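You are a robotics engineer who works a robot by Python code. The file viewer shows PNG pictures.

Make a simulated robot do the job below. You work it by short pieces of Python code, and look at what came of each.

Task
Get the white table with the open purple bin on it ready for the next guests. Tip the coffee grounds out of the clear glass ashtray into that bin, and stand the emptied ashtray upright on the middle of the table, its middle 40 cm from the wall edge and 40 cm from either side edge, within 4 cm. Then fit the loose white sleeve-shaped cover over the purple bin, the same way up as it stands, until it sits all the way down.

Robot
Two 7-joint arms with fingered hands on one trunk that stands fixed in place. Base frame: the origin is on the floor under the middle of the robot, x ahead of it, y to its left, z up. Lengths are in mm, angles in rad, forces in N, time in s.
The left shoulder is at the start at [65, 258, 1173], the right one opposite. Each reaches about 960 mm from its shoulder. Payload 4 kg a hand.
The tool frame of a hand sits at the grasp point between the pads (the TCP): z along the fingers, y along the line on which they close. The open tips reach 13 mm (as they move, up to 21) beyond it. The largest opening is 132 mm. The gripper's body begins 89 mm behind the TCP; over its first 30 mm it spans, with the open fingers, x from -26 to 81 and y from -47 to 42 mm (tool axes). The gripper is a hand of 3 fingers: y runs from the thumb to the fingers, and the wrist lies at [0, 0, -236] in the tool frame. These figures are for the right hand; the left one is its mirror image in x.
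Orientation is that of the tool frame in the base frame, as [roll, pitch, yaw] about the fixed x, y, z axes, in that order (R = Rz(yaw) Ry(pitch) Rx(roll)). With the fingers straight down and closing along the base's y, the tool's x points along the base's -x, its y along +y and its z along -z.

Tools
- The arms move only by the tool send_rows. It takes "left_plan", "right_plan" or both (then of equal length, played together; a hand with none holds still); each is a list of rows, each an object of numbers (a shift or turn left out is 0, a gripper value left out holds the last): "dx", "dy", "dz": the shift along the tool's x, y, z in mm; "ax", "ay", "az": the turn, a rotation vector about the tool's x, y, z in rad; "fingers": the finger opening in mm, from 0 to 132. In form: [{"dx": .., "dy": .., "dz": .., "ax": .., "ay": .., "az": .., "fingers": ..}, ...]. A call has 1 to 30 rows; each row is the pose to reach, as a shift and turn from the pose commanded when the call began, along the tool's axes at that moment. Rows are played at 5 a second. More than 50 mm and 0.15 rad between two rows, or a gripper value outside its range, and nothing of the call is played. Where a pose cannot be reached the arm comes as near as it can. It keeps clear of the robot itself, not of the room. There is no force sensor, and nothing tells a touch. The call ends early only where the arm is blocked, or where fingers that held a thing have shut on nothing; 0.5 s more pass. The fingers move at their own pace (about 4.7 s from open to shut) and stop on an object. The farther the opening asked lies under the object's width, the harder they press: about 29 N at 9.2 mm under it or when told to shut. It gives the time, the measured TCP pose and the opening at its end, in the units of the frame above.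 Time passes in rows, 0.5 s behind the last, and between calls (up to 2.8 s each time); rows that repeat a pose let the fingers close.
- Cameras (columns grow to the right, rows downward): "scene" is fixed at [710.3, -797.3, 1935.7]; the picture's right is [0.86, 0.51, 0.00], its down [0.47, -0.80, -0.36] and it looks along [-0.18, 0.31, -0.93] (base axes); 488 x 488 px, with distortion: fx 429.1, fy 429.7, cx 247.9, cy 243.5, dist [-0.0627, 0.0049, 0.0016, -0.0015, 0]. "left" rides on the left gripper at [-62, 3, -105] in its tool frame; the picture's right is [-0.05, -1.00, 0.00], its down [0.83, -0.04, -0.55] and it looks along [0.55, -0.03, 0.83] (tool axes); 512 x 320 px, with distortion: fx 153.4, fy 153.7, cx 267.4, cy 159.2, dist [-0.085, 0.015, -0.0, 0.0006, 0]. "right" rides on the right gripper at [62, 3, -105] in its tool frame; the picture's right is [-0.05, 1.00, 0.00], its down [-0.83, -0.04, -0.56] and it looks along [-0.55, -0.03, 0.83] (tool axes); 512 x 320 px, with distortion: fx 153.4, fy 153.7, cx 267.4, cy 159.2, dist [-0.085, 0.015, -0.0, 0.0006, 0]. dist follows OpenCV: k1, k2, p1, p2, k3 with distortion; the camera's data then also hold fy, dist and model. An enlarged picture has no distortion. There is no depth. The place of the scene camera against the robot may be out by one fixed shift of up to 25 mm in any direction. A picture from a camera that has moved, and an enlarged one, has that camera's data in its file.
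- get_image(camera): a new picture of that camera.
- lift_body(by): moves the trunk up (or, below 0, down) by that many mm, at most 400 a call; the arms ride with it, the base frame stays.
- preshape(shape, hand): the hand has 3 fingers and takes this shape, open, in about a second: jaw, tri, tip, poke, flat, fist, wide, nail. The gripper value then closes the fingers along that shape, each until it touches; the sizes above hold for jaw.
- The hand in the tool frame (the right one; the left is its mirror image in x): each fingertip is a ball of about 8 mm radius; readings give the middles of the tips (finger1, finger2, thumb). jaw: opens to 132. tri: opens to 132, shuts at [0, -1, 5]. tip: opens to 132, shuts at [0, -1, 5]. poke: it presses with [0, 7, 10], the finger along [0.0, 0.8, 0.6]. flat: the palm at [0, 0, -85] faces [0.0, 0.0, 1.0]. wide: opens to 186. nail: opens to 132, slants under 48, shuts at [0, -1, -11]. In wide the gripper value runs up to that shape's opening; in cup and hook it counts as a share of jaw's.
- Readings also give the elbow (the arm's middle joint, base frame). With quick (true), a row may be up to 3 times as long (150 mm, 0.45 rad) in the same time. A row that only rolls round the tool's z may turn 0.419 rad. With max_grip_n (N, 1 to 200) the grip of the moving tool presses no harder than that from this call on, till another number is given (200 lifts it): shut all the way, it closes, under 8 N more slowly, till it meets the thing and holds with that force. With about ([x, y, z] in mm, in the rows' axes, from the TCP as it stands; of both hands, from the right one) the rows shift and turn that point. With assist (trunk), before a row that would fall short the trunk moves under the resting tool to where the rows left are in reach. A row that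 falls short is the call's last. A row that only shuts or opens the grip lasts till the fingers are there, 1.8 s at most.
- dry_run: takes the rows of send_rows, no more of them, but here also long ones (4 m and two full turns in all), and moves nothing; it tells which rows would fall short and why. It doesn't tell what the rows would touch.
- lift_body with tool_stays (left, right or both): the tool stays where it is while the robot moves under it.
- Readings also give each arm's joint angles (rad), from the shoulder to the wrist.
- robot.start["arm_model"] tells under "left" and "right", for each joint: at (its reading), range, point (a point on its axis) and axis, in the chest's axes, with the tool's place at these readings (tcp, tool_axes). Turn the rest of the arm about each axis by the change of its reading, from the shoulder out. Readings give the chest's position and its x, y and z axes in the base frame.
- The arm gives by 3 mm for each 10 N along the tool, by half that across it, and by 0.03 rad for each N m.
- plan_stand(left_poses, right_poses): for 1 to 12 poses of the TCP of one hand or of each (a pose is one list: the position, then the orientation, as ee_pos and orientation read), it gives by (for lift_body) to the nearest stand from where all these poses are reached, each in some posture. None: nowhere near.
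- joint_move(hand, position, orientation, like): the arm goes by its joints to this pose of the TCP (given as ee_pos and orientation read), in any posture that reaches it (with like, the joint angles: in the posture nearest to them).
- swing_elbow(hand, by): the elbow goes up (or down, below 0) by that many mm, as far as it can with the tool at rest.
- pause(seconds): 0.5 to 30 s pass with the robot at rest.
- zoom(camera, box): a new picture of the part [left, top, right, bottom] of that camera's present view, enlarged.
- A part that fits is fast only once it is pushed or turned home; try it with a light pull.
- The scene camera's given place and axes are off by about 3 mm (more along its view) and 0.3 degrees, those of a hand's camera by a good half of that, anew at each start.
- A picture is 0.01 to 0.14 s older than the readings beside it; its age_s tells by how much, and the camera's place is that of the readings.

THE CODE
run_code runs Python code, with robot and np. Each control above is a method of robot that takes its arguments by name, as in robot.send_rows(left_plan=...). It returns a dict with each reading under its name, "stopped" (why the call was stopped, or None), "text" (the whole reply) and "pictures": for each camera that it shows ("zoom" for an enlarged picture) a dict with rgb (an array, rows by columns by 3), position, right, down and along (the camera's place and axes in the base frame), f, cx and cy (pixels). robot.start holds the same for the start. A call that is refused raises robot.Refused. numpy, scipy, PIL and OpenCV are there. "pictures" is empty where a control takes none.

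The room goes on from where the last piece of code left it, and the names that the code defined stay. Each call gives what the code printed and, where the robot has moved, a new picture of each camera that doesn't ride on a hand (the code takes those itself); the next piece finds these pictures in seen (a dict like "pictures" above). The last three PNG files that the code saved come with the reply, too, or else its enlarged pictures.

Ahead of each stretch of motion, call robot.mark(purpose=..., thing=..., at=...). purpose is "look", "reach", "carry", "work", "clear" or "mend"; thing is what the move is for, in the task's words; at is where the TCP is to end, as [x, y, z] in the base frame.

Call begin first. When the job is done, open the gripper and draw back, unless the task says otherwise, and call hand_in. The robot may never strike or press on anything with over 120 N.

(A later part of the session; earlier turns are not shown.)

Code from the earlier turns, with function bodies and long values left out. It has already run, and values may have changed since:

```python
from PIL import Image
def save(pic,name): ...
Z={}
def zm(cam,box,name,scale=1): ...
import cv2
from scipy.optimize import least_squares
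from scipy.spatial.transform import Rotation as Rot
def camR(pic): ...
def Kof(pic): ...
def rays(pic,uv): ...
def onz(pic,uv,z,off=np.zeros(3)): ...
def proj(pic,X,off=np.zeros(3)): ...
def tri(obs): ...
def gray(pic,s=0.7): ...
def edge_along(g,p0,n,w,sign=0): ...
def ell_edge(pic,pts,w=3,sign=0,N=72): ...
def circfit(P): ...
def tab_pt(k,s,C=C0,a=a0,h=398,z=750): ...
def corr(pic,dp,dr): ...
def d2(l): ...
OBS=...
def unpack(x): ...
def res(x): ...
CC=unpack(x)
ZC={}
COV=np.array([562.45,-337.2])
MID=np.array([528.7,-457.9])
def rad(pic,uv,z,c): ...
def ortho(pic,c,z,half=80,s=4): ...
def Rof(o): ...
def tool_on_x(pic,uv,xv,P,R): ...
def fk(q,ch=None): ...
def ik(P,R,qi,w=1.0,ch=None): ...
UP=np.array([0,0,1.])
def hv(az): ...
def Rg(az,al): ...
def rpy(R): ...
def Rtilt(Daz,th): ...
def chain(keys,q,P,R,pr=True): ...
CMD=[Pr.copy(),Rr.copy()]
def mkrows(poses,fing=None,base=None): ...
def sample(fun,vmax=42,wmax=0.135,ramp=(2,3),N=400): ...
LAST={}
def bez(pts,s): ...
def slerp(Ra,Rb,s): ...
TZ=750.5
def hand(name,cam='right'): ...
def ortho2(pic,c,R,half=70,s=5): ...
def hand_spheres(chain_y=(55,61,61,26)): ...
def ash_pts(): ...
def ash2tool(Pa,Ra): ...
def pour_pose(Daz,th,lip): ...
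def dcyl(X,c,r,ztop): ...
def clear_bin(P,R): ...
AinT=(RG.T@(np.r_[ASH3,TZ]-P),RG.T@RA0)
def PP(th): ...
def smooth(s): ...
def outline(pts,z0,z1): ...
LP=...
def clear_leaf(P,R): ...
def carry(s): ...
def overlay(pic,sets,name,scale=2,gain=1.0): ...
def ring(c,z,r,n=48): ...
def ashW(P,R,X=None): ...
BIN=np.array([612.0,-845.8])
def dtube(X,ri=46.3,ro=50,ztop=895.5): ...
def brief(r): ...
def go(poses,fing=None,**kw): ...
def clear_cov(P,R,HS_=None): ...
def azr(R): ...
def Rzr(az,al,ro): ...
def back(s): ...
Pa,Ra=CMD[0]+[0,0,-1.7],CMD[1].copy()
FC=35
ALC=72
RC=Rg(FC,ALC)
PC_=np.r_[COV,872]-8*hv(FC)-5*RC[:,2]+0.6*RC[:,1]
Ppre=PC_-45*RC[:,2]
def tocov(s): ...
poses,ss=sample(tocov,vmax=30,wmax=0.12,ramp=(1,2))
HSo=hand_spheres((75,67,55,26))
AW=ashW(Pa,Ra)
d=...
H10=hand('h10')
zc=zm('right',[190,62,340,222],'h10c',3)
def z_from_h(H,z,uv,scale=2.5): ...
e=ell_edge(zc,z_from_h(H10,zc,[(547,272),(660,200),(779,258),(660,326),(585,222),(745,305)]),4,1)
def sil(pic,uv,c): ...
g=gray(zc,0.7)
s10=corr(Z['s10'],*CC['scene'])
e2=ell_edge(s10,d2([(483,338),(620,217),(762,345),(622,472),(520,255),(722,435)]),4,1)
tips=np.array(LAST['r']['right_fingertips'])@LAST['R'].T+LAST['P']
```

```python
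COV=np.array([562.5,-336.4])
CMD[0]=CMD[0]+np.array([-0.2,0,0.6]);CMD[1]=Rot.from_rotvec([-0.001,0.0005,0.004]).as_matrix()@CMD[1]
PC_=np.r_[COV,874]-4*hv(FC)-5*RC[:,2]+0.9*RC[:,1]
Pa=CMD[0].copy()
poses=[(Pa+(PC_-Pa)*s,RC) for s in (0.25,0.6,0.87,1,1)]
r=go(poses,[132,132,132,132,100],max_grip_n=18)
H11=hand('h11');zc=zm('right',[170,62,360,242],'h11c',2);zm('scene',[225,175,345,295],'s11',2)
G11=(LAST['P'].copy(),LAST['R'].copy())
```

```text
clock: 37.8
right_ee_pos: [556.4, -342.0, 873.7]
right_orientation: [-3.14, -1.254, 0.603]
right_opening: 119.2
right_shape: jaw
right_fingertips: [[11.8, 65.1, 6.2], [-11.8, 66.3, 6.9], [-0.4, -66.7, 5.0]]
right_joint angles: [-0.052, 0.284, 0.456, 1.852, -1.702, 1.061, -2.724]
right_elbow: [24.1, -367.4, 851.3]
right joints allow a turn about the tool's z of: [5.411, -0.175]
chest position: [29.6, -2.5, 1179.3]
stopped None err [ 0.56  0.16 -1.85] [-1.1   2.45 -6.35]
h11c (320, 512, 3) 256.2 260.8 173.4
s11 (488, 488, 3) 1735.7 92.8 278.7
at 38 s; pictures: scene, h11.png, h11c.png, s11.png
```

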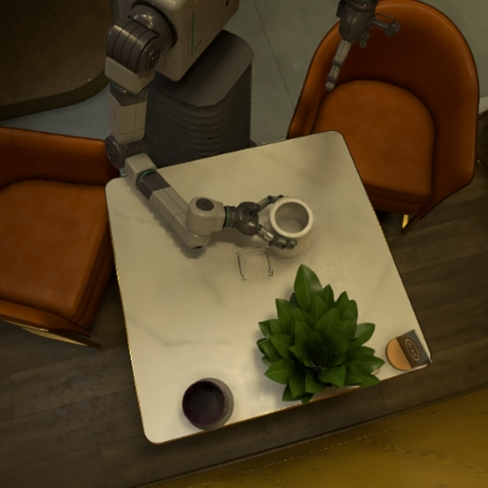

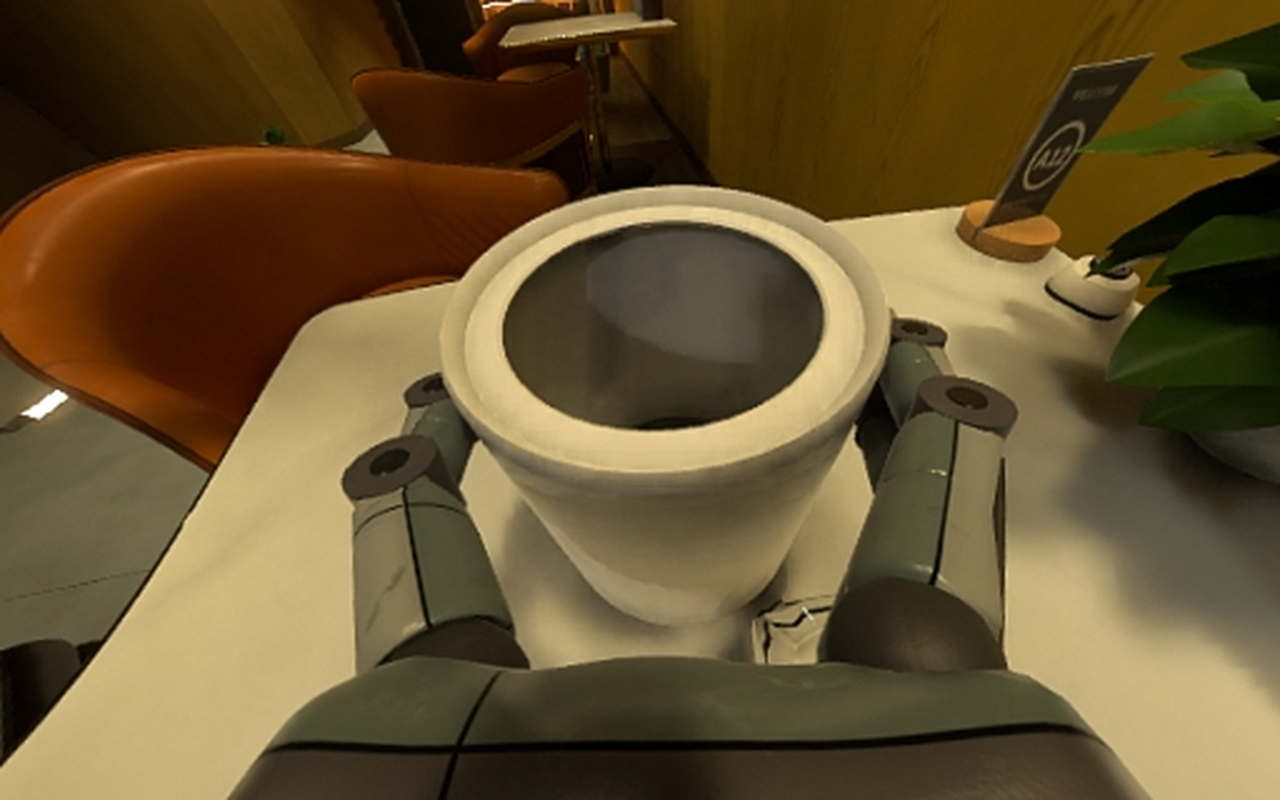

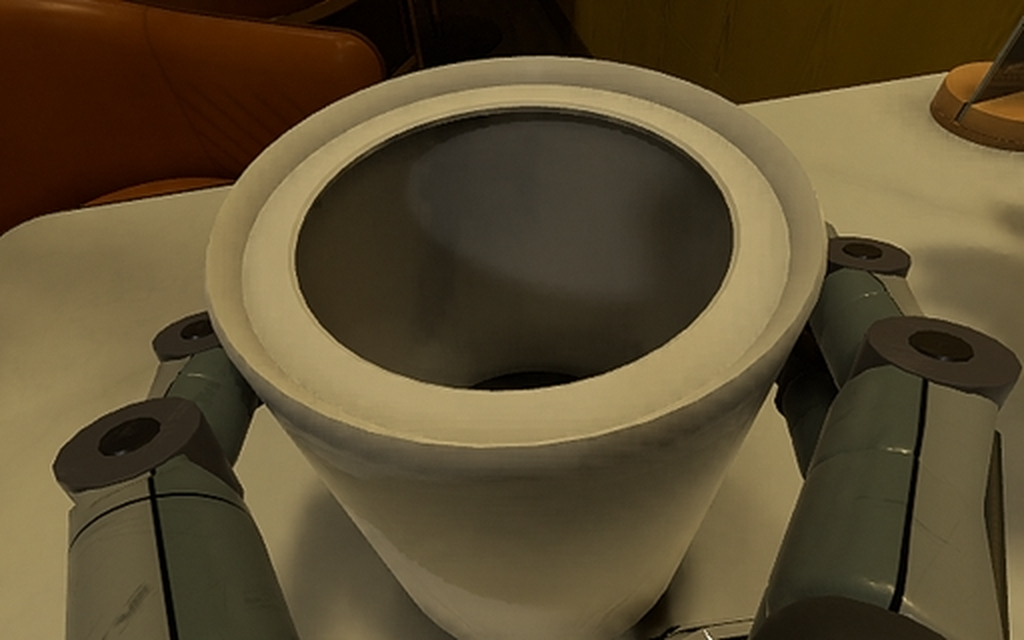

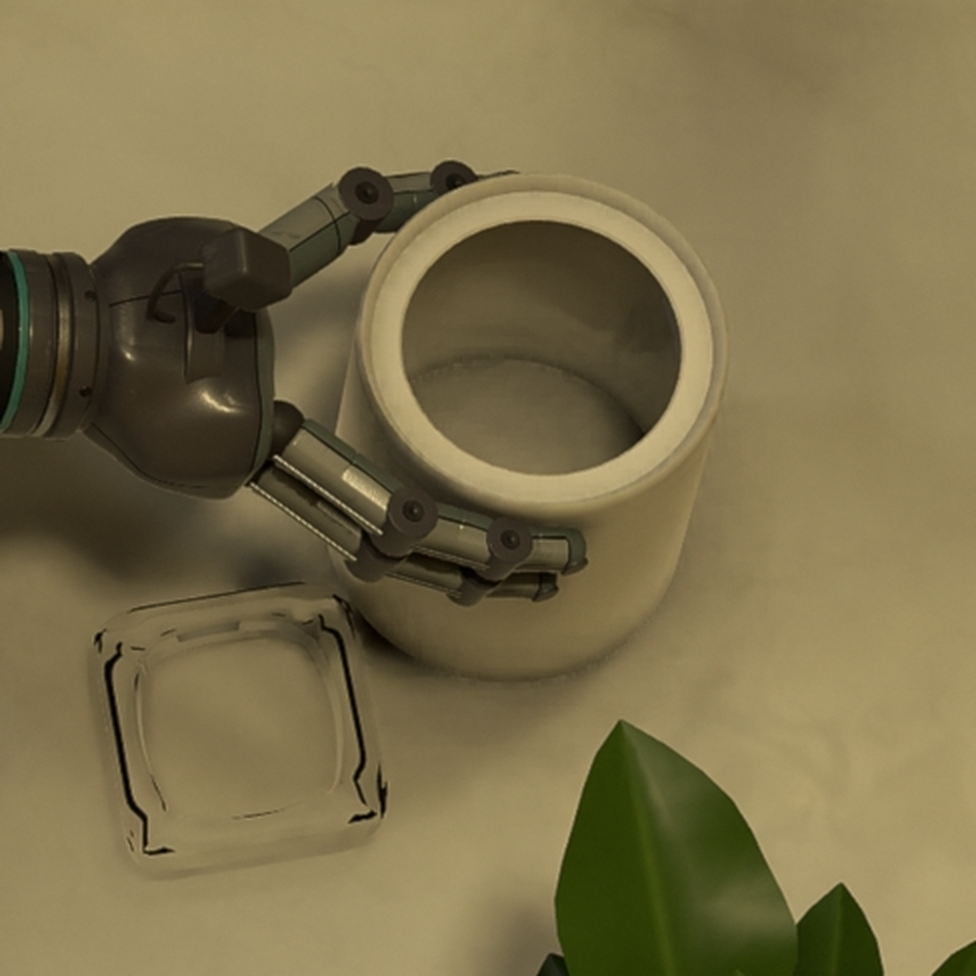

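```python
s11=corr(Z['s11'],*CC['scene'])
e2=ell_edge(s11,d2([(403,342),(540,221),(682,349),(542,475),(440,259),(642,438)]),4,1)
cs=circfit(onz(s11,e2,898));print(cs)
HOLE0=d2([(297,258),(520,109),(734,238),(510,391),(370,152),(670,345)])
e11=ell_edge(Z['h11c'],HOLE0,3,1)
for z in (897,898,899): print(z,circfit(onz(Z['h11c'],e11,z)))
COV1=cs[0]+[0.3,0.4]
CinT=(G11[1].T@(np.r_[COV1,TZ]-G11[0]),G11[1].T@UP);print(CinT)
Pa,Ra=CMD[0].copy(),CMD[1].copy()
def cov2tool(B,az):
    R=Rot.from_rotvec([0,0,np.radians(az-FC)]).as_matrix()@RC
    return np.array(B)-R@CinT[0],R
FB=-38
robot.mark(purpose='carry',thing='white cover over the purple bin',at=[float(v) for v in cov2tool(np.r_[BIN,753],FB)[0]])
r=go([(Pa+np.array([-h*0.05,h*0.03,h]),Ra) for h in (6,20,42,60)])
H12=hand('h12');zc=zm('right',[170,62,360,242],'h12c',2)
e12=ell_edge(zc,HOLE0,4,1);print('hole shift px',cv2.fitEllipse(e11.astype(np.float32)),cv2.fitEllipse(e12.astype(np.float32)))
```

```text
(array([ 562.95, -337.6 ]), np.float64(45.6947331585076), np.float64(0.0913625118936353))
897 (array([ 564.53, -334.48]), np.float64(45.785901134437644), np.float64(0.10867100756539481))
898 (array([ 563.47, -335.3 ]), np.float64(45.115536549752804), np.float64(0.10707992399928777))
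899 (array([ 562.41, -336.11]), np.float64(44.44517196505544), np.float64(0.1054888404331712))
(array([-114.46,    0.01,   46.33]), array([ 0.95, -0.  , -0.31]))
clock: 39.1
right_ee_pos: [553.0, -341.5, 932.8]
right_orientation: [-3.137, -1.254, 0.602]
right_opening: 119.2
right_shape: jaw
right_fingertips: [[11.8, 65.1, 6.2], [-11.8, 66.3, 6.9], [-0.4, -66.7, 5.0]]
right_joint angles: [-0.021, 0.339, 0.492, 1.958, -1.737, 1.119, -2.55]
right_elbow: [33.6, -385.5, 859.8]
right joints allow a turn about the tool's z of: [5.236, -0.349]
chest position: [29.8, -2.6, 1179.3]
stopped None err [ 0.16 -1.14 -2.75] [-0.33  2.98 -4.5 ]
h12c (320, 512, 3) 256.2 260.8 173.4
hole shift px ((256.6971130371094, 123.8038101196289), (141.743408203125, 219.75042724609375), 85.19094848632812) ((256.5702819824219, 123.92010498046875), (140.75628662109375, 219.2974090576172), 85.19474029541016)
at 39 s; pictures: scene, h12.png, h12c.png
```

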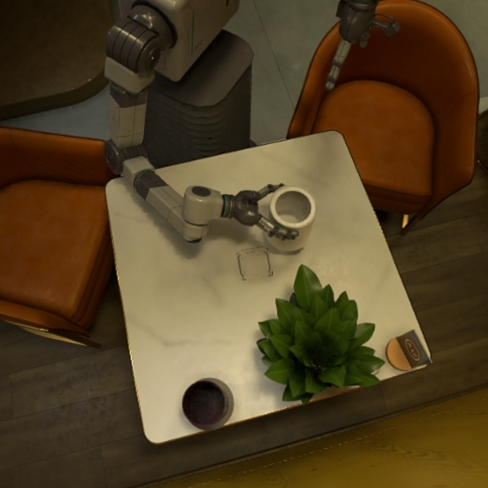

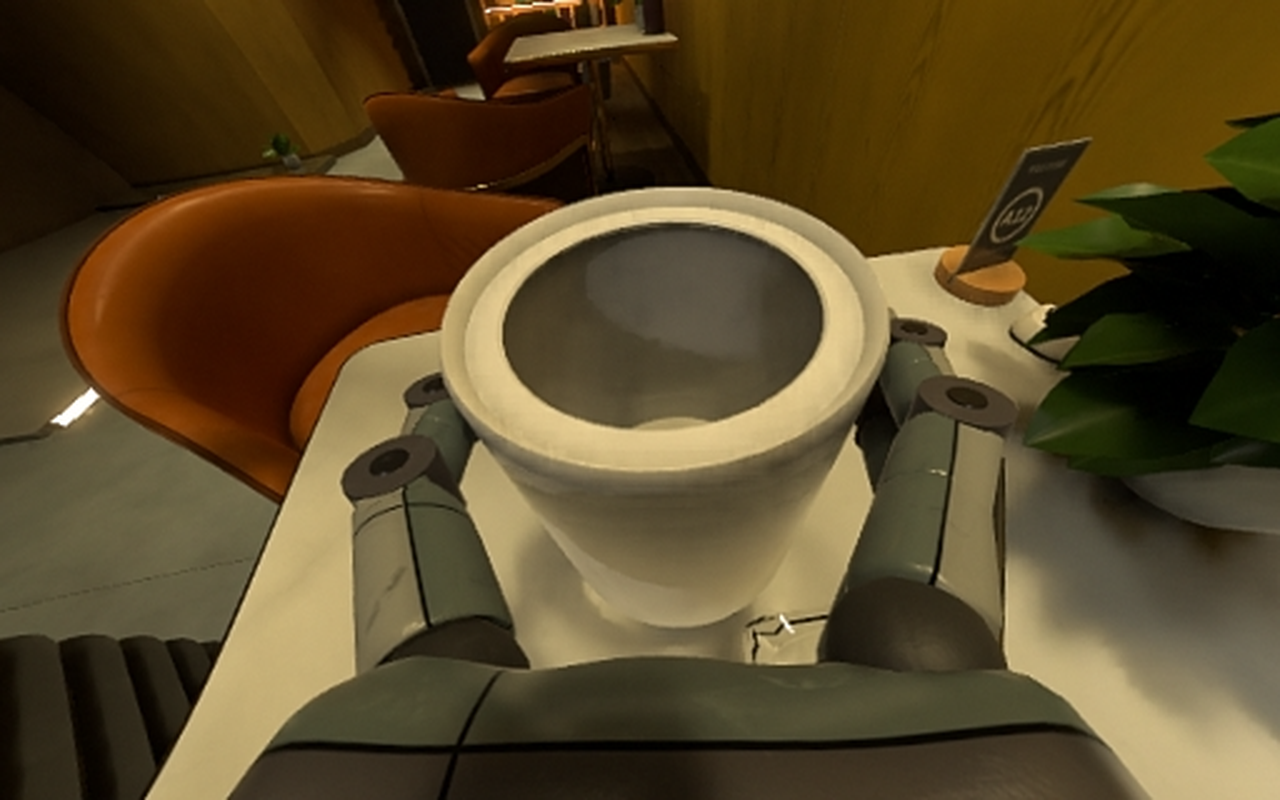

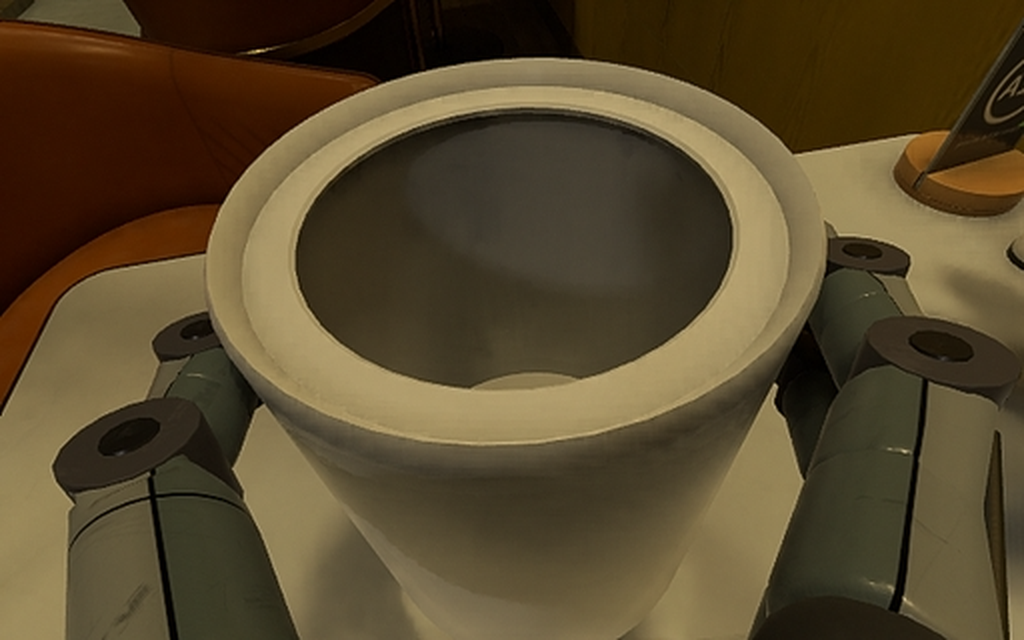

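```python
Pa,Ra=CMD[0].copy(),CMD[1].copy();B0=Pa+Ra@CinT[0];B1=np.r_[BIN,917]
def tobin(s):
    return cov2tool(bez([B0,B0+[-45,-25,105],[470,-610,945],[535,-800,935],B1],s),FC+(FB-FC)*smooth(s*1.03))
poses,ss=sample(tobin,vmax=40,wmax=0.11,ramp=(2,3))
HSc=hand_spheres((67,67,62,26))
def cl2(P,R):
    X=HSc[:,:3]@R.T+P;B=P+R@CinT[0];A=np.vstack([ring(B,B[2]+h,64.5-h*.035,24) for h in (0,40,80,120,158)])
    return (np.linalg.norm(X[:,None]-LP[None],axis=2)-HSc[:,3:4]).min(),np.linalg.norm(A[:,None]-LP[None],axis=2).min(),dtube(A).min()
print(len(poses),np.min([cl2(*a) for a in poses],0),np.min([cl2(*cov2tool(np.r_[BIN,z],FB)) for z in range(753,917,10)],0))
d=robot.dry_run(right_plan=mkrows(poses+[cov2tool(np.r_[BIN,750],FB)]));print(d['text'])
if 'every row is in reach' in d['text'] and np.min([cl2(*a) for a in poses])>18:
    r=go(poses)
    H13=hand('h13');zc=zm('right',[170,62,360,242],'h13c',2);zm('scene',[150,360,260,470],'s13',2)
    e13=ell_edge(zc,HOLE0,4,1);print(cv2.fitEllipse(e13.astype(np.float32)))
    print('cover bottom',LAST['P']+LAST['R']@CinT[0],LAST['R']@CinT[1]*1000)
```

```text
18 [80.77 63.14 23.87] [69.31 84.27 10.3 ]
every row is in reach
right fingertips at the last pose, as now bent (base frame): [[572.0, -898.0, 881.0], [565.0, -894.0, 858.0], [650.0, -792.0, 870.0]]
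clock: 43.9
right_ee_pos: [604.2, -840.5, 1037.7]
right_orientation: [-3.134, -1.256, -0.677]
right_opening: 119.3
right_shape: jaw
right_fingertips: [[11.8, 65.1, 6.2], [-11.8, 66.3, 6.9], [-0.4, -66.7, 5.0]]
right_joint angles: [0.414, 0.749, 0.733, 1.395, -2.637, 0.826, -1.679]
right_elbow: [144.1, -505.4, 950.4]
right joints allow a turn about the tool's z of: [5.236, -2.094]
chest position: [31.3, -2.5, 1178.0]
stopped None err [-0.96 -0.06 -2.48] [ 2.24 -0.96 -6.55]
h13c (320, 512, 3) 256.2 260.8 173.4
s13 (488, 488, 3) 1845.3 431.0 -502.1
((256.4664001464844, 123.94174194335938), (140.5246124267578, 219.4283905029297), 85.2203140258789)
cover bottom [ 611.13 -845.63  914.52] [  -2.73   -0.21 1000.  ]
at 44 s; pictures: scene, h13.png, h13c.png, s13.png
```

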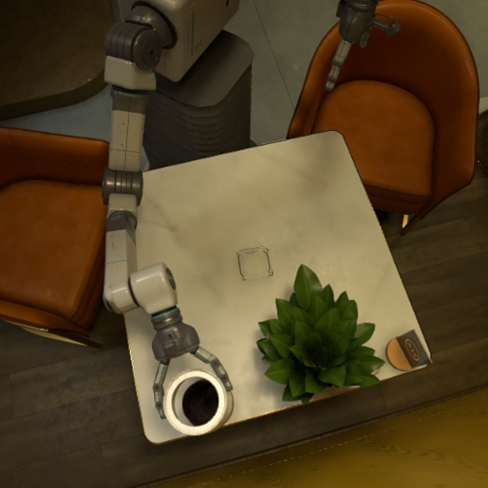

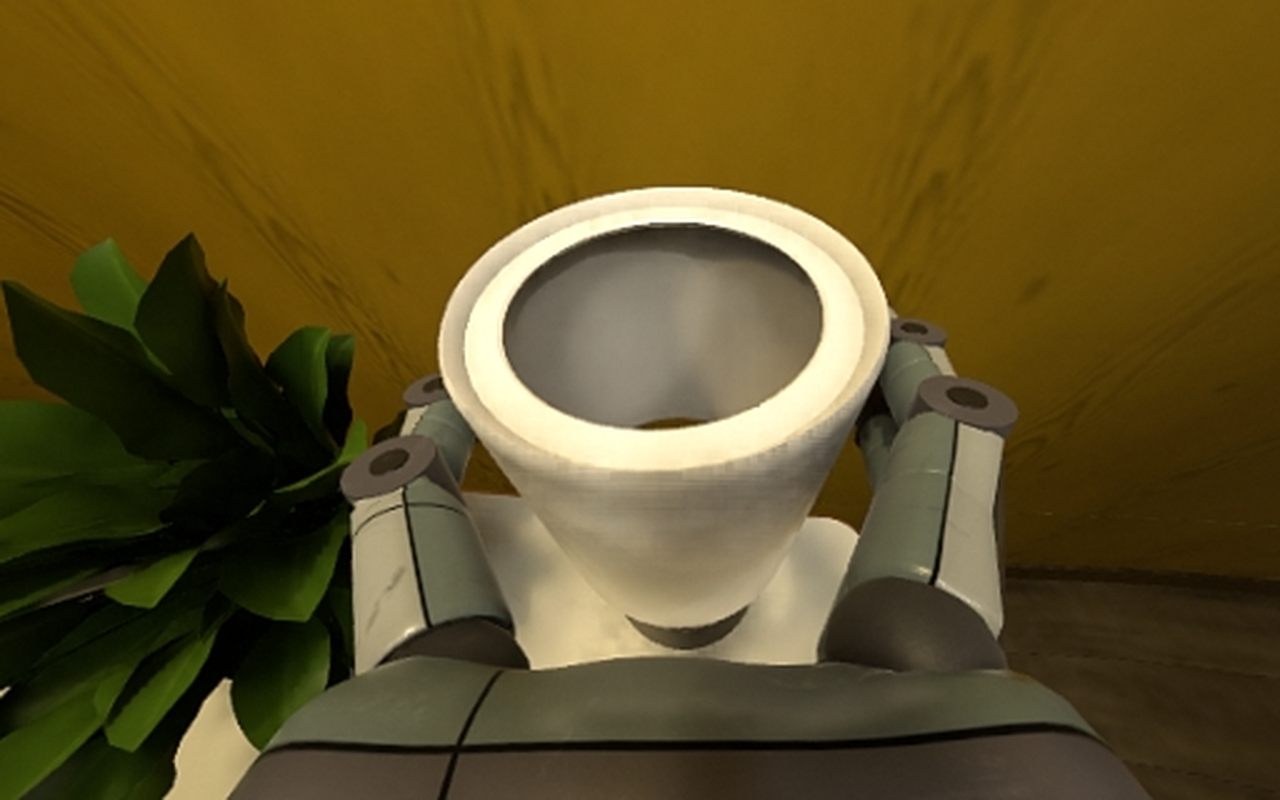

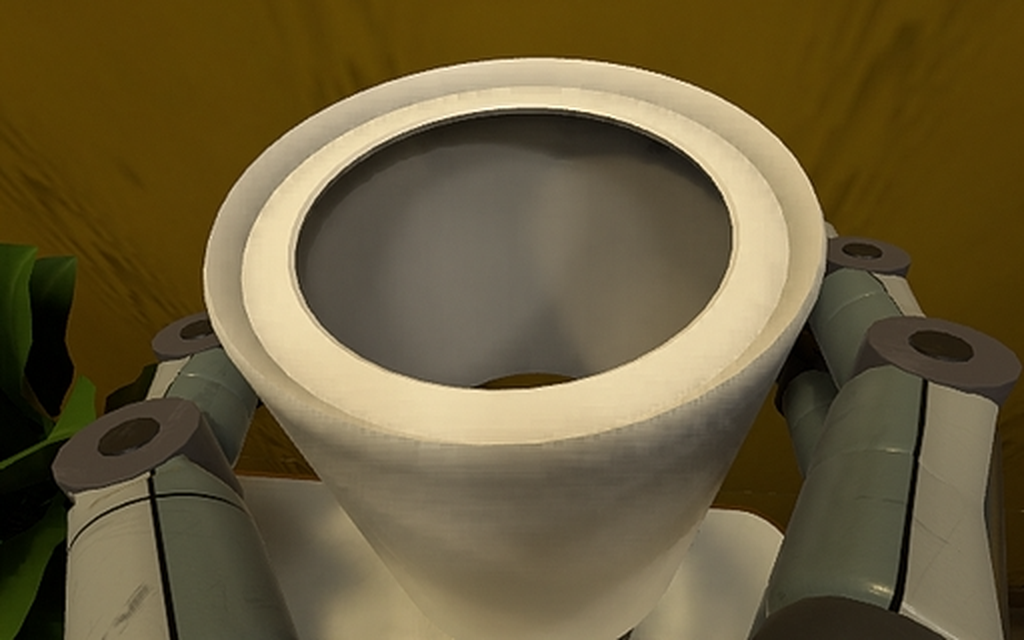

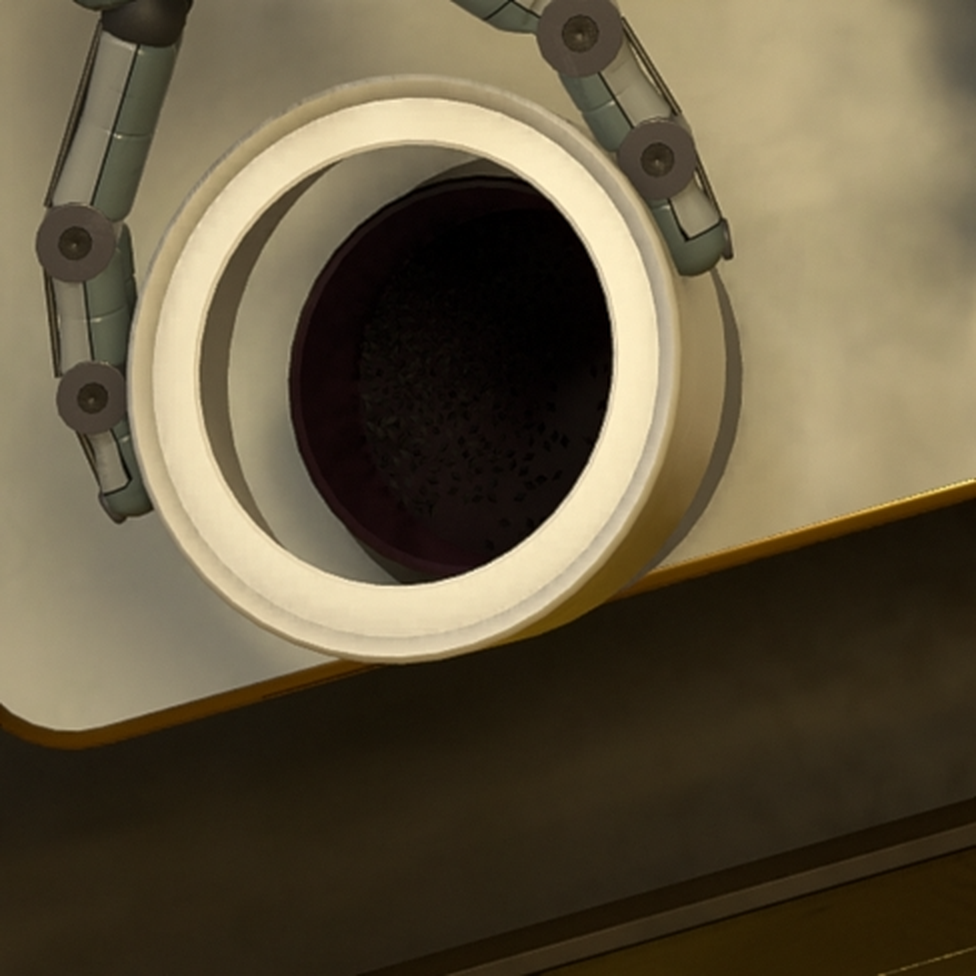

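```python
s13=corr(Z['s13'],*CC['scene'])
zb_=914.5
eh=ell_edge(s13,d2([(200,385),(400,144),(612,345),(410,586),(262,215),(550,515)]),2.5,1)
print('hole',circfit(onz(s13,eh,zb_+148)))
def cfix(X,r,c0): 
    s=least_squares(lambda c:np.linalg.norm(X[:,:2]-c,axis=1)-r,c0);return s.x,s.fun
Xi=onz(s13,d2([(330,168),(270,238),(238,310),(229,380),(238,460),(275,538)]),zb_)
Xo=onz(s13,d2([(716,290),(727,360),(722,430),(700,497),(655,563),(590,613),(520,640)]),zb_)
print('bottom',circfit(Xi),circfit(Xo),cfix(np.vstack([Xi,Xo]),np.r_[[62.5]*6,[64.5]*7],BIN))
print('bin rim in scene',circfit(onz(ZC['bin'],OBS['bintop'][0][2],895)),'now',rad(s13,d2([(289,378),(330,255),(400,195),(460,175),(320,490)]),895,np.array([610.5,-844.3])))
print('bin base in scene',circfit(onz(ZC['bin'],OBS['binbase'][0][2],753)))
zz=zm('right',[215,205,335,280],'h13b',2)
P,R=LAST['P'],LAST['R'];B=P+R@CinT[0]
overlay(zz,[(ring(BIN,751,65),(255,0,0)),(ring(B,B[2],64.5),(0,255,0))],'h13b',2,1.2)
```

```text
hole (array([ 610.33, -843.92]), np.float64(45.44136742272593), np.float64(0.05689160373616686))
bottom (array([ 611.24, -842.91]), np.float64(63.79032661642021), np.float64(0.10650156848048205)) (array([ 613.52, -843.55]), np.float64(63.05327920171698), np.float64(0.1427333513889686)) (array([ 611.05, -843.87]), array([1.47, 1.01, 0.98, 0.46, 0.54, 0.3 , 0.56, 0.56, 0.92, 1.18, 1.01, 0.34, 0.  ]))
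bin rim in scene (array([ 610.35, -844.09]), np.float64(49.377306959604574), np.float64(0.4996352211444468)) now [49.67 50.12 50.06 50.2  49.04]
bin base in scene (array([ 610.  , -844.76]), np.float64(65.27370931659122), np.float64(0.28498135449741985))
h13b (320, 512, 3) 591.8 224.4 -177.7
at 44 s; pictures: h13b.png
```

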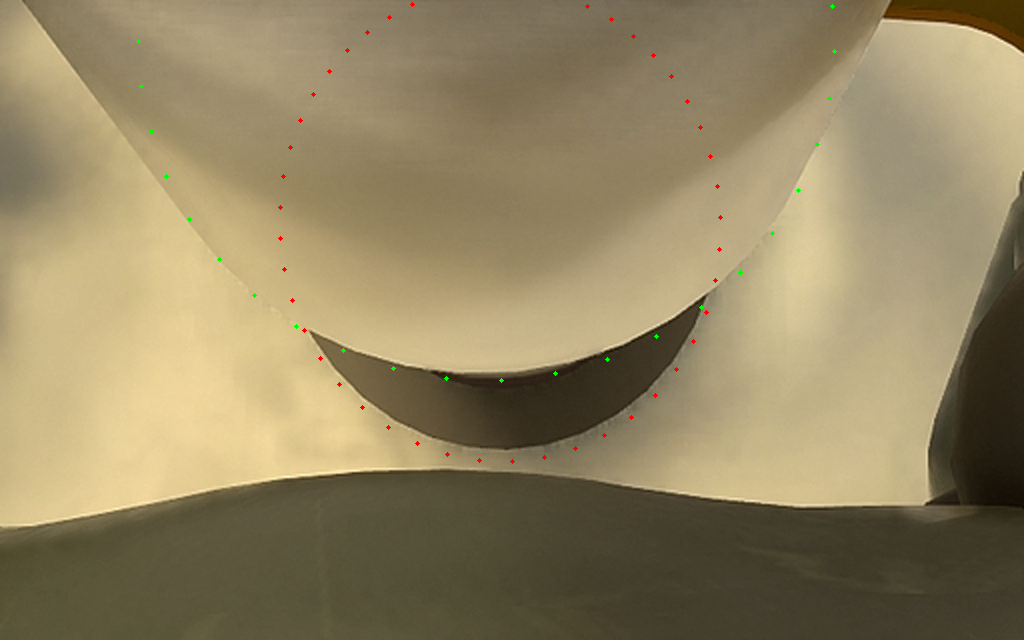

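```python
CMD[0]=CMD[0]+np.array([-0.9,0,-2.4]);CMD[1]=Rot.from_rotvec([0.0015,-0.0007,-0.005]).as_matrix()@CMD[1]
Pa,Ra=CMD[0].copy(),CMD[1].copy();B0=Pa+Ra@CinT[0];print(B0)
poses=[(Pa+np.array([-0.4,-0.4,z-B0[2]]),Ra) for z in (907,894,877,857,836,815,796,780,768,760,756,754)]
r=go(poses)
H14=hand('h14');zc=zm('right',[170,62,360,242],'h14c',2);zm('scene',[160,360,250,450],'s14',2);zm('left',[442,40,512,110],'l14',2);zm('right',[215,205,335,280],'h14b',2)
e14=ell_edge(zc,HOLE0,4,1);print(cv2.fitEllipse(e14.astype(np.float32)))
print('cover bottom',LAST['P']+LAST['R']@CinT[0],LAST['R']@CinT[1]*1000)
```

```text
[ 611.16 -845.65  914.6 ]
clock: 46.6
right_ee_pos: [602.4, -840.8, 878.0]
right_orientation: [-3.137, -1.258, -0.676]
right_opening: 119.3
right_shape: jaw
right_fingertips: [[11.8, 65.1, 6.2], [-11.8, 66.3, 6.9], [-0.4, -66.7, 5.0]]
right_joint angles: [0.302, 0.63, 0.691, 1.187, -2.524, 0.464, -1.82]
right_elbow: [123.3, -475.5, 916.6]
right joints allow a turn about the tool's z of: [6.283, -2.443]
chest position: [29.9, -3.8, 1176.7]
stopped None err [-1.46  0.04  0.82] [-1.24 -1.24 -3.41]
h14c (320, 512, 3) 256.2 260.8 173.4
s14 (488, 488, 3) 2266.2 473.1 -616.5
l14 (320, 512, 3) 612.6 -681.8 537.9
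h14b (320, 512, 3) 591.8 224.4 -177.7
((256.452880859375, 123.90138244628906), (141.08078002929688, 219.4038543701172), 85.14840698242188)
cover bottom [ 609.44 -846.18  754.83] [ -3.7    1.77 999.99]
at 47 s; pictures: scene, s14.png, l14.png, h14b.png
```

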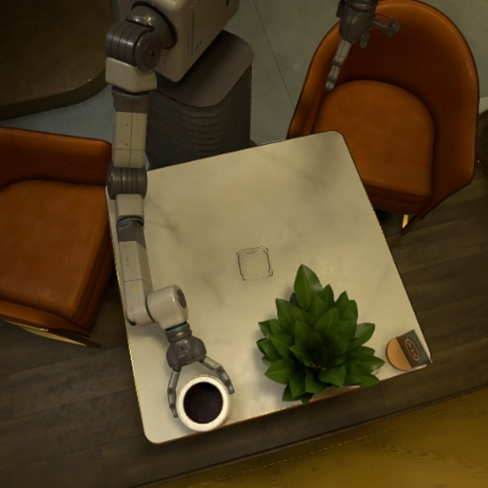

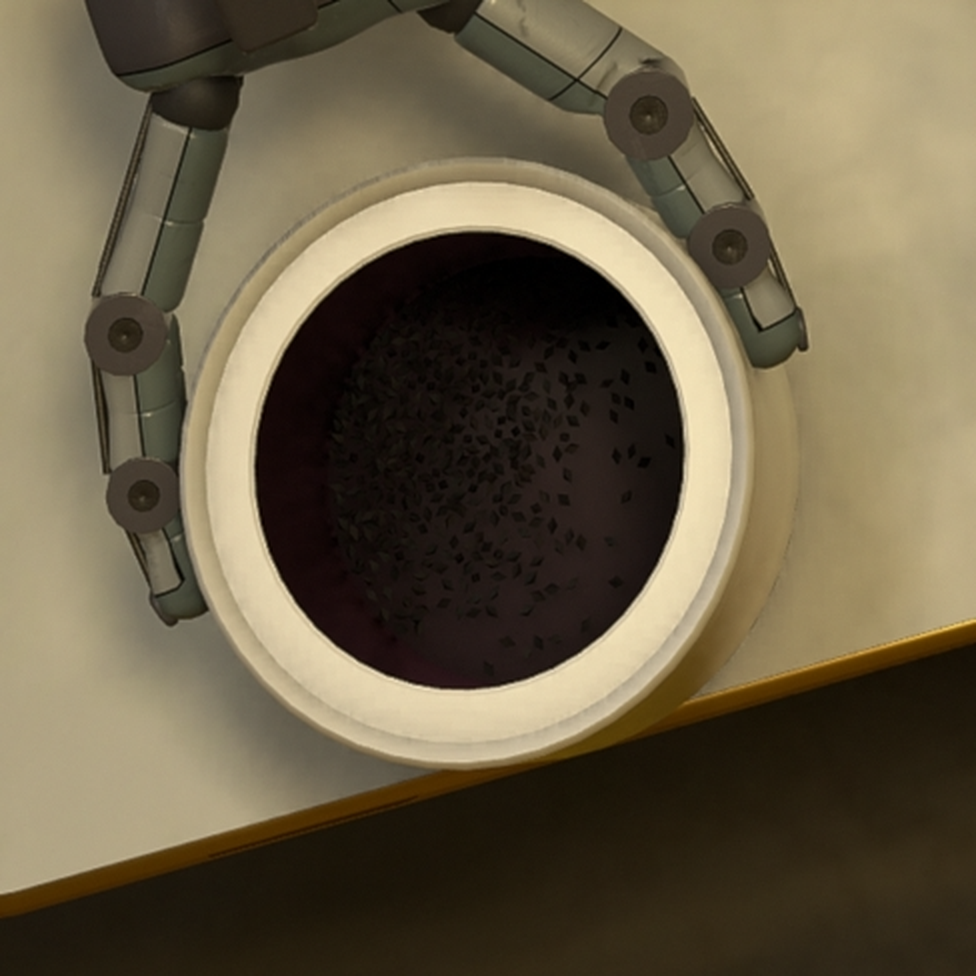

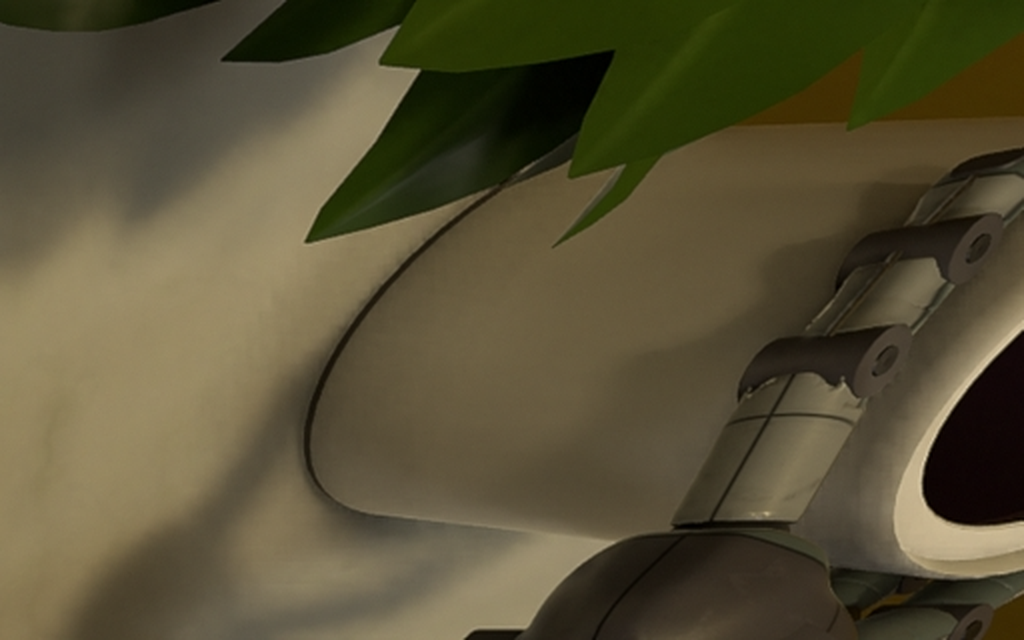

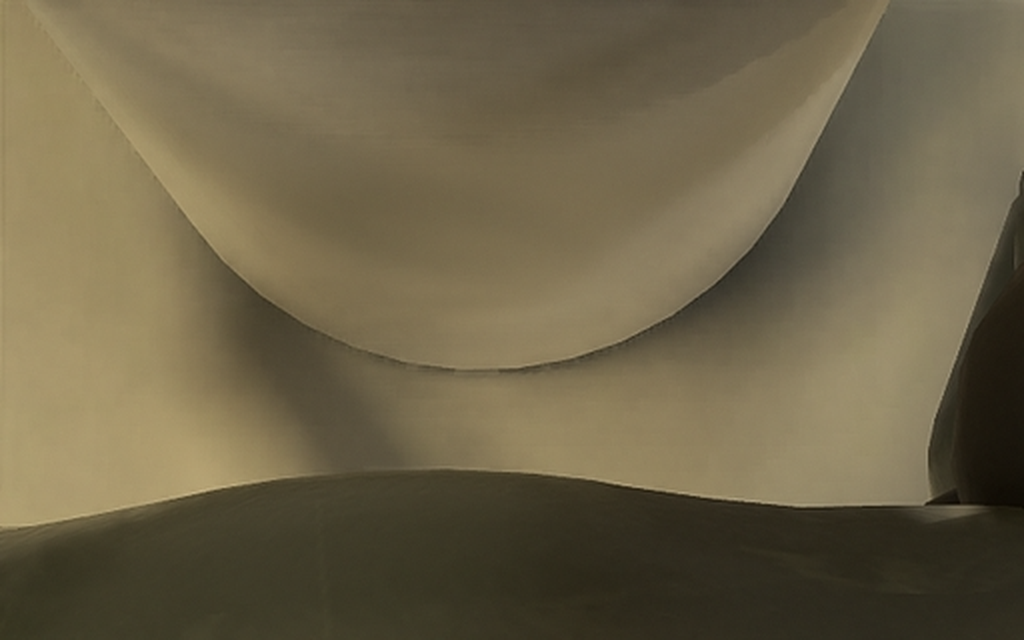

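```python
HS14=d2([(255,462),(470,231),(685,455),(468,688),(320,300),(620,620)])
s14=corr(Z['s14'],*CC['scene']);print('hole',circfit(onz(s14,ell_edge(s14,HS14,3,1),902)))
Pa,Ra=CMD[0].copy(),CMD[1].copy()
robot.mark(purpose='work',thing='press the white cover all the way down',at=[float(v) for v in Pa+[0,0,-3]])
r=go([(Pa+np.array([0,0,-h]),Ra) for h in (1.5,3)])
zc=zm('right',[170,62,360,242],'h15c',2);zm('scene',[160,360,250,450],'s15',2);zm('left',[442,40,512,110],'l15',2);zm('right',[215,205,335,280],'h15b',2)
print(cv2.fitEllipse(ell_edge(zc,HOLE0,4,1).astype(np.float32)))
s15=corr(Z['s15'],*CC['scene']);print('hole',circfit(onz(s15,ell_edge(s15,HS14,3,1),902)))
for n in ('l14','l15'):
    g=gray(Z[n]);print(n,edge_along(g,np.array([461,243.]),np.array([1.,0]),5,-1)[0],edge_along(g,np.array([156,220.]),np.array([1.,0]),5,1)[0],edge_along(g,np.array([152,220.]),np.array([1.,0]),5,-1)[0])
```

```text
hole (array([ 609.67, -844.23]), np.float64(45.503974211883865), np.float64(0.039383667446696614))
clock: 47.2
right_ee_pos: [602.7, -841.0, 877.8]
right_orientation: [-3.137, -1.262, -0.675]
right_opening: 119.3
right_shape: jaw
right_fingertips: [[11.8, 65.1, 6.2], [-11.8, 66.3, 6.9], [-0.4, -66.7, 5.0]]
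right_joint angles: [0.304, 0.632, 0.688, 1.18, -2.519, 0.457, -1.824]
right_elbow: [123.3, -475.5, 916.6]
right joints allow a turn about the tool's z of: [6.283, -2.443]
chest position: [30.0, -2.1, 1177.9]
stopped None err [-1.16 -0.16  3.62] [-3.73 -4.37 -2.41]
h15c (320, 512, 3) 256.2 260.8 173.4
s15 (488, 488, 3) 2266.2 473.1 -616.5
l15 (320, 512, 3) 612.6 -681.8 537.9
h15b (320, 512, 3) 591.8 224.4 -177.7
((256.38421630859375, 123.54692077636719), (140.59327697753906, 219.6611785888672), 85.19905853271484)
hole (array([ 609.97, -844.36]), np.float64(45.51152031939202), np.float64(0.04568759279923233))
l14 [460.6 243. ] [154.6 220. ] [151.4 220. ]
l15 [460.4 243. ] [154.4 220. ] [151. 220.]
at 47 s; pictures: scene, s15.png, l15.png, h15b.png
```

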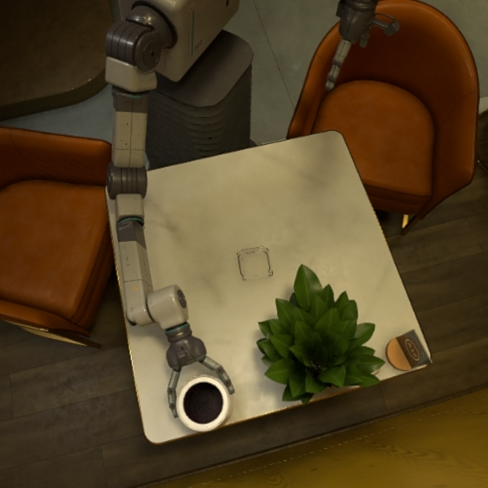

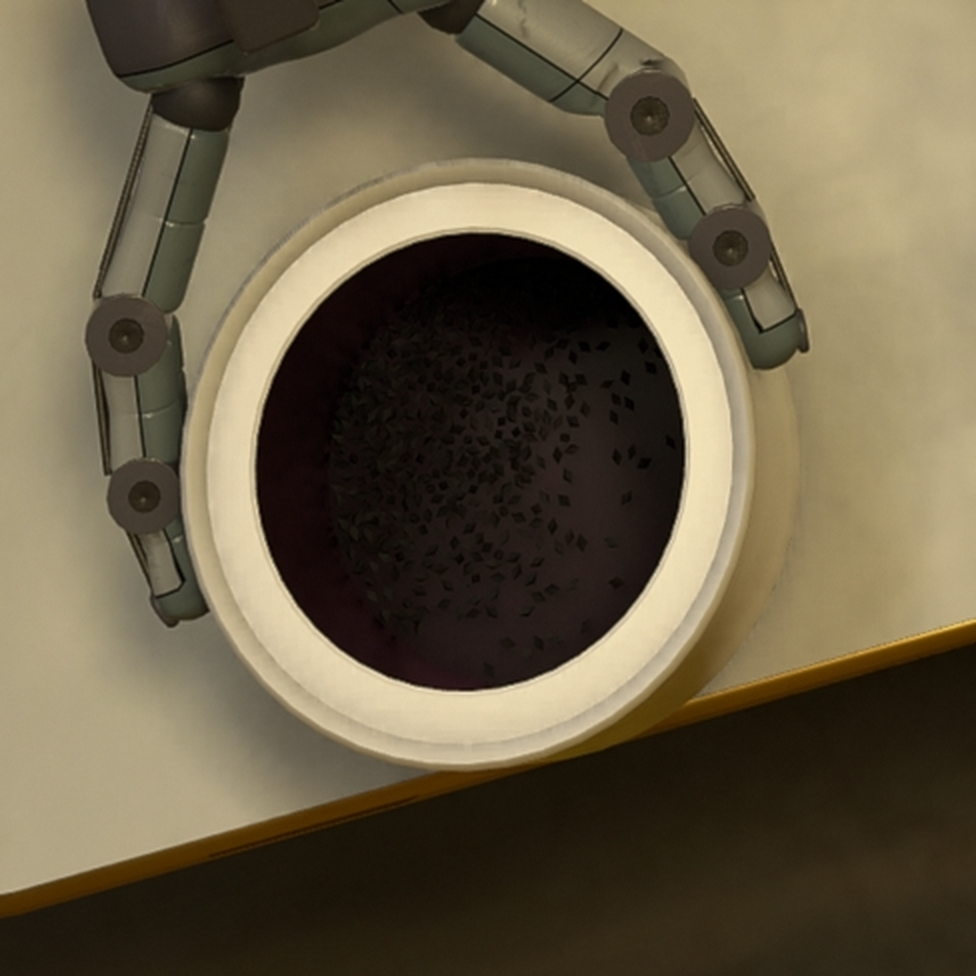

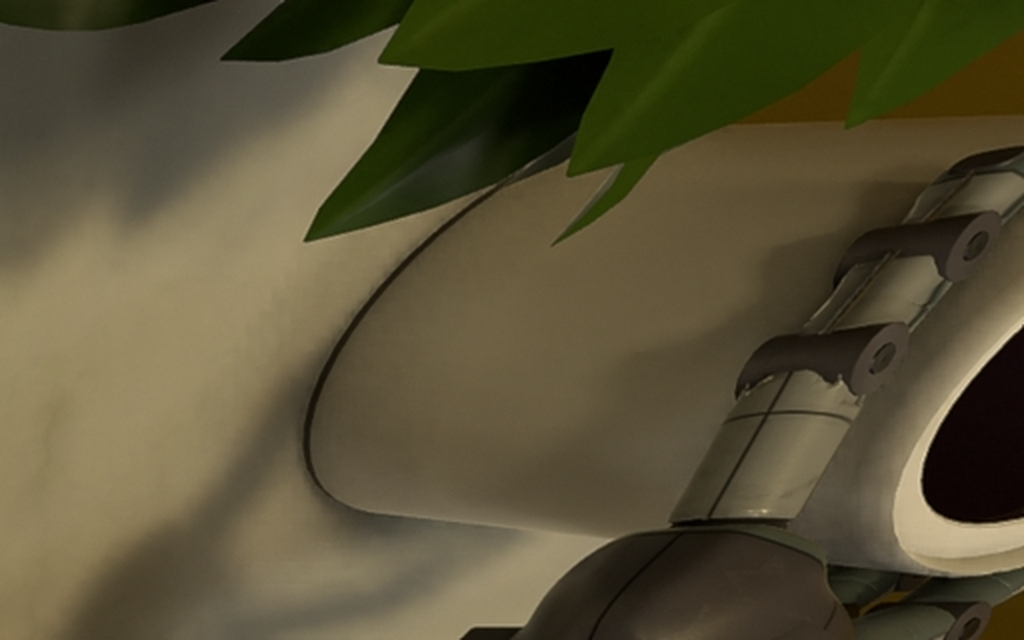

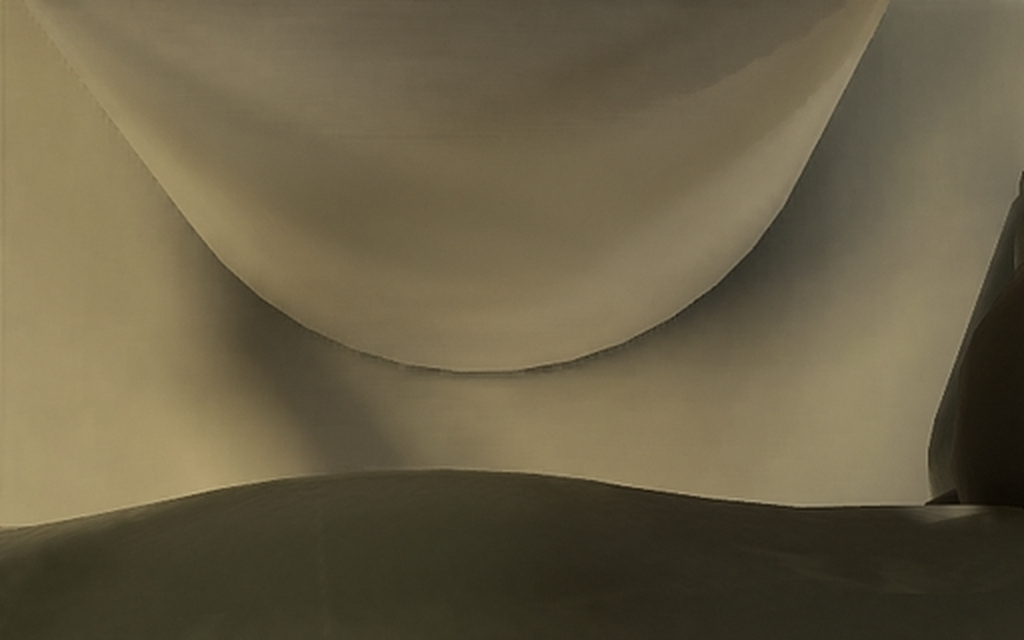

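```python
Pa,Ra=CMD[0]+[0,0,3.0],CMD[1].copy()
Pend=Pa-190*hv(FB)+[0,0,150]
robot.mark(purpose='clear',thing='white cover on the purple bin',at=[float(v) for v in Pend])
r=go([(Pa,Ra),(Pa,Ra)],[132,132])
if r['stopped'] is None and r['right_opening']>130:
    poses,ss=sample(lambda s:(bez([Pa,Pa-130*Ra[:,2],Pend],s),Ra),vmax=40,ramp=(3,2))
    d=robot.dry_run(right_plan=mkrows(poses));print(len(poses),d['text'])
    if 'every row is in reach' in d['text']: r=go(poses)
H16=hand('h16');zm('scene',[160,360,250,450],'s16',2);zm('scene',[215,223,295,303],'s16a',2)
s16=corr(Z['s16'],*CC['scene']);print('hole',circfit(onz(s16,ell_edge(s16,HS14,3,1),902)))
sa=corr(Z['s16a'],*CC['scene'])
im=ortho2(sa,np.r_[MID,778],np.c_[hv(45.22),hv(135.22),UP],80,5)
cv2.drawMarker(im,(400,400),(255,0,0),cv2.MARKER_CROSS,30,2);Image.fromarray(im).save('s16a.png')
```

```text
clock: 48.1
right_ee_pos: [603.1, -840.8, 878.3]
right_orientation: [-3.134, -1.256, -0.677]
right_opening: 124.8
right_shape: jaw
right_fingertips: [[11.7, 69.6, 6.1], [-12.2, 70.0, 6.5], [0.2, -70.9, 3.7]]
right_joint angles: [0.3, 0.632, 0.691, 1.185, -2.522, 0.464, -1.82]
right_elbow: [123.7, -477.4, 916.8]
right joints allow a turn about the tool's z of: [6.283, -2.443]
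chest position: [30.6, -2.4, 1178.4]
stopped None err [-0.76  0.04  1.12] [ 0.74 -0.26 -1.55]
s16 (488, 488, 3) 2266.2 473.1 -616.5
s16a (488, 488, 3) 2613.7 200.5 125.1
hole (array([ 609.47, -844.25]), np.float64(45.506814388552804), np.float64(0.04253826404229577))
at 48 s; pictures: scene, h16.png, s16.png, s16a.png
```

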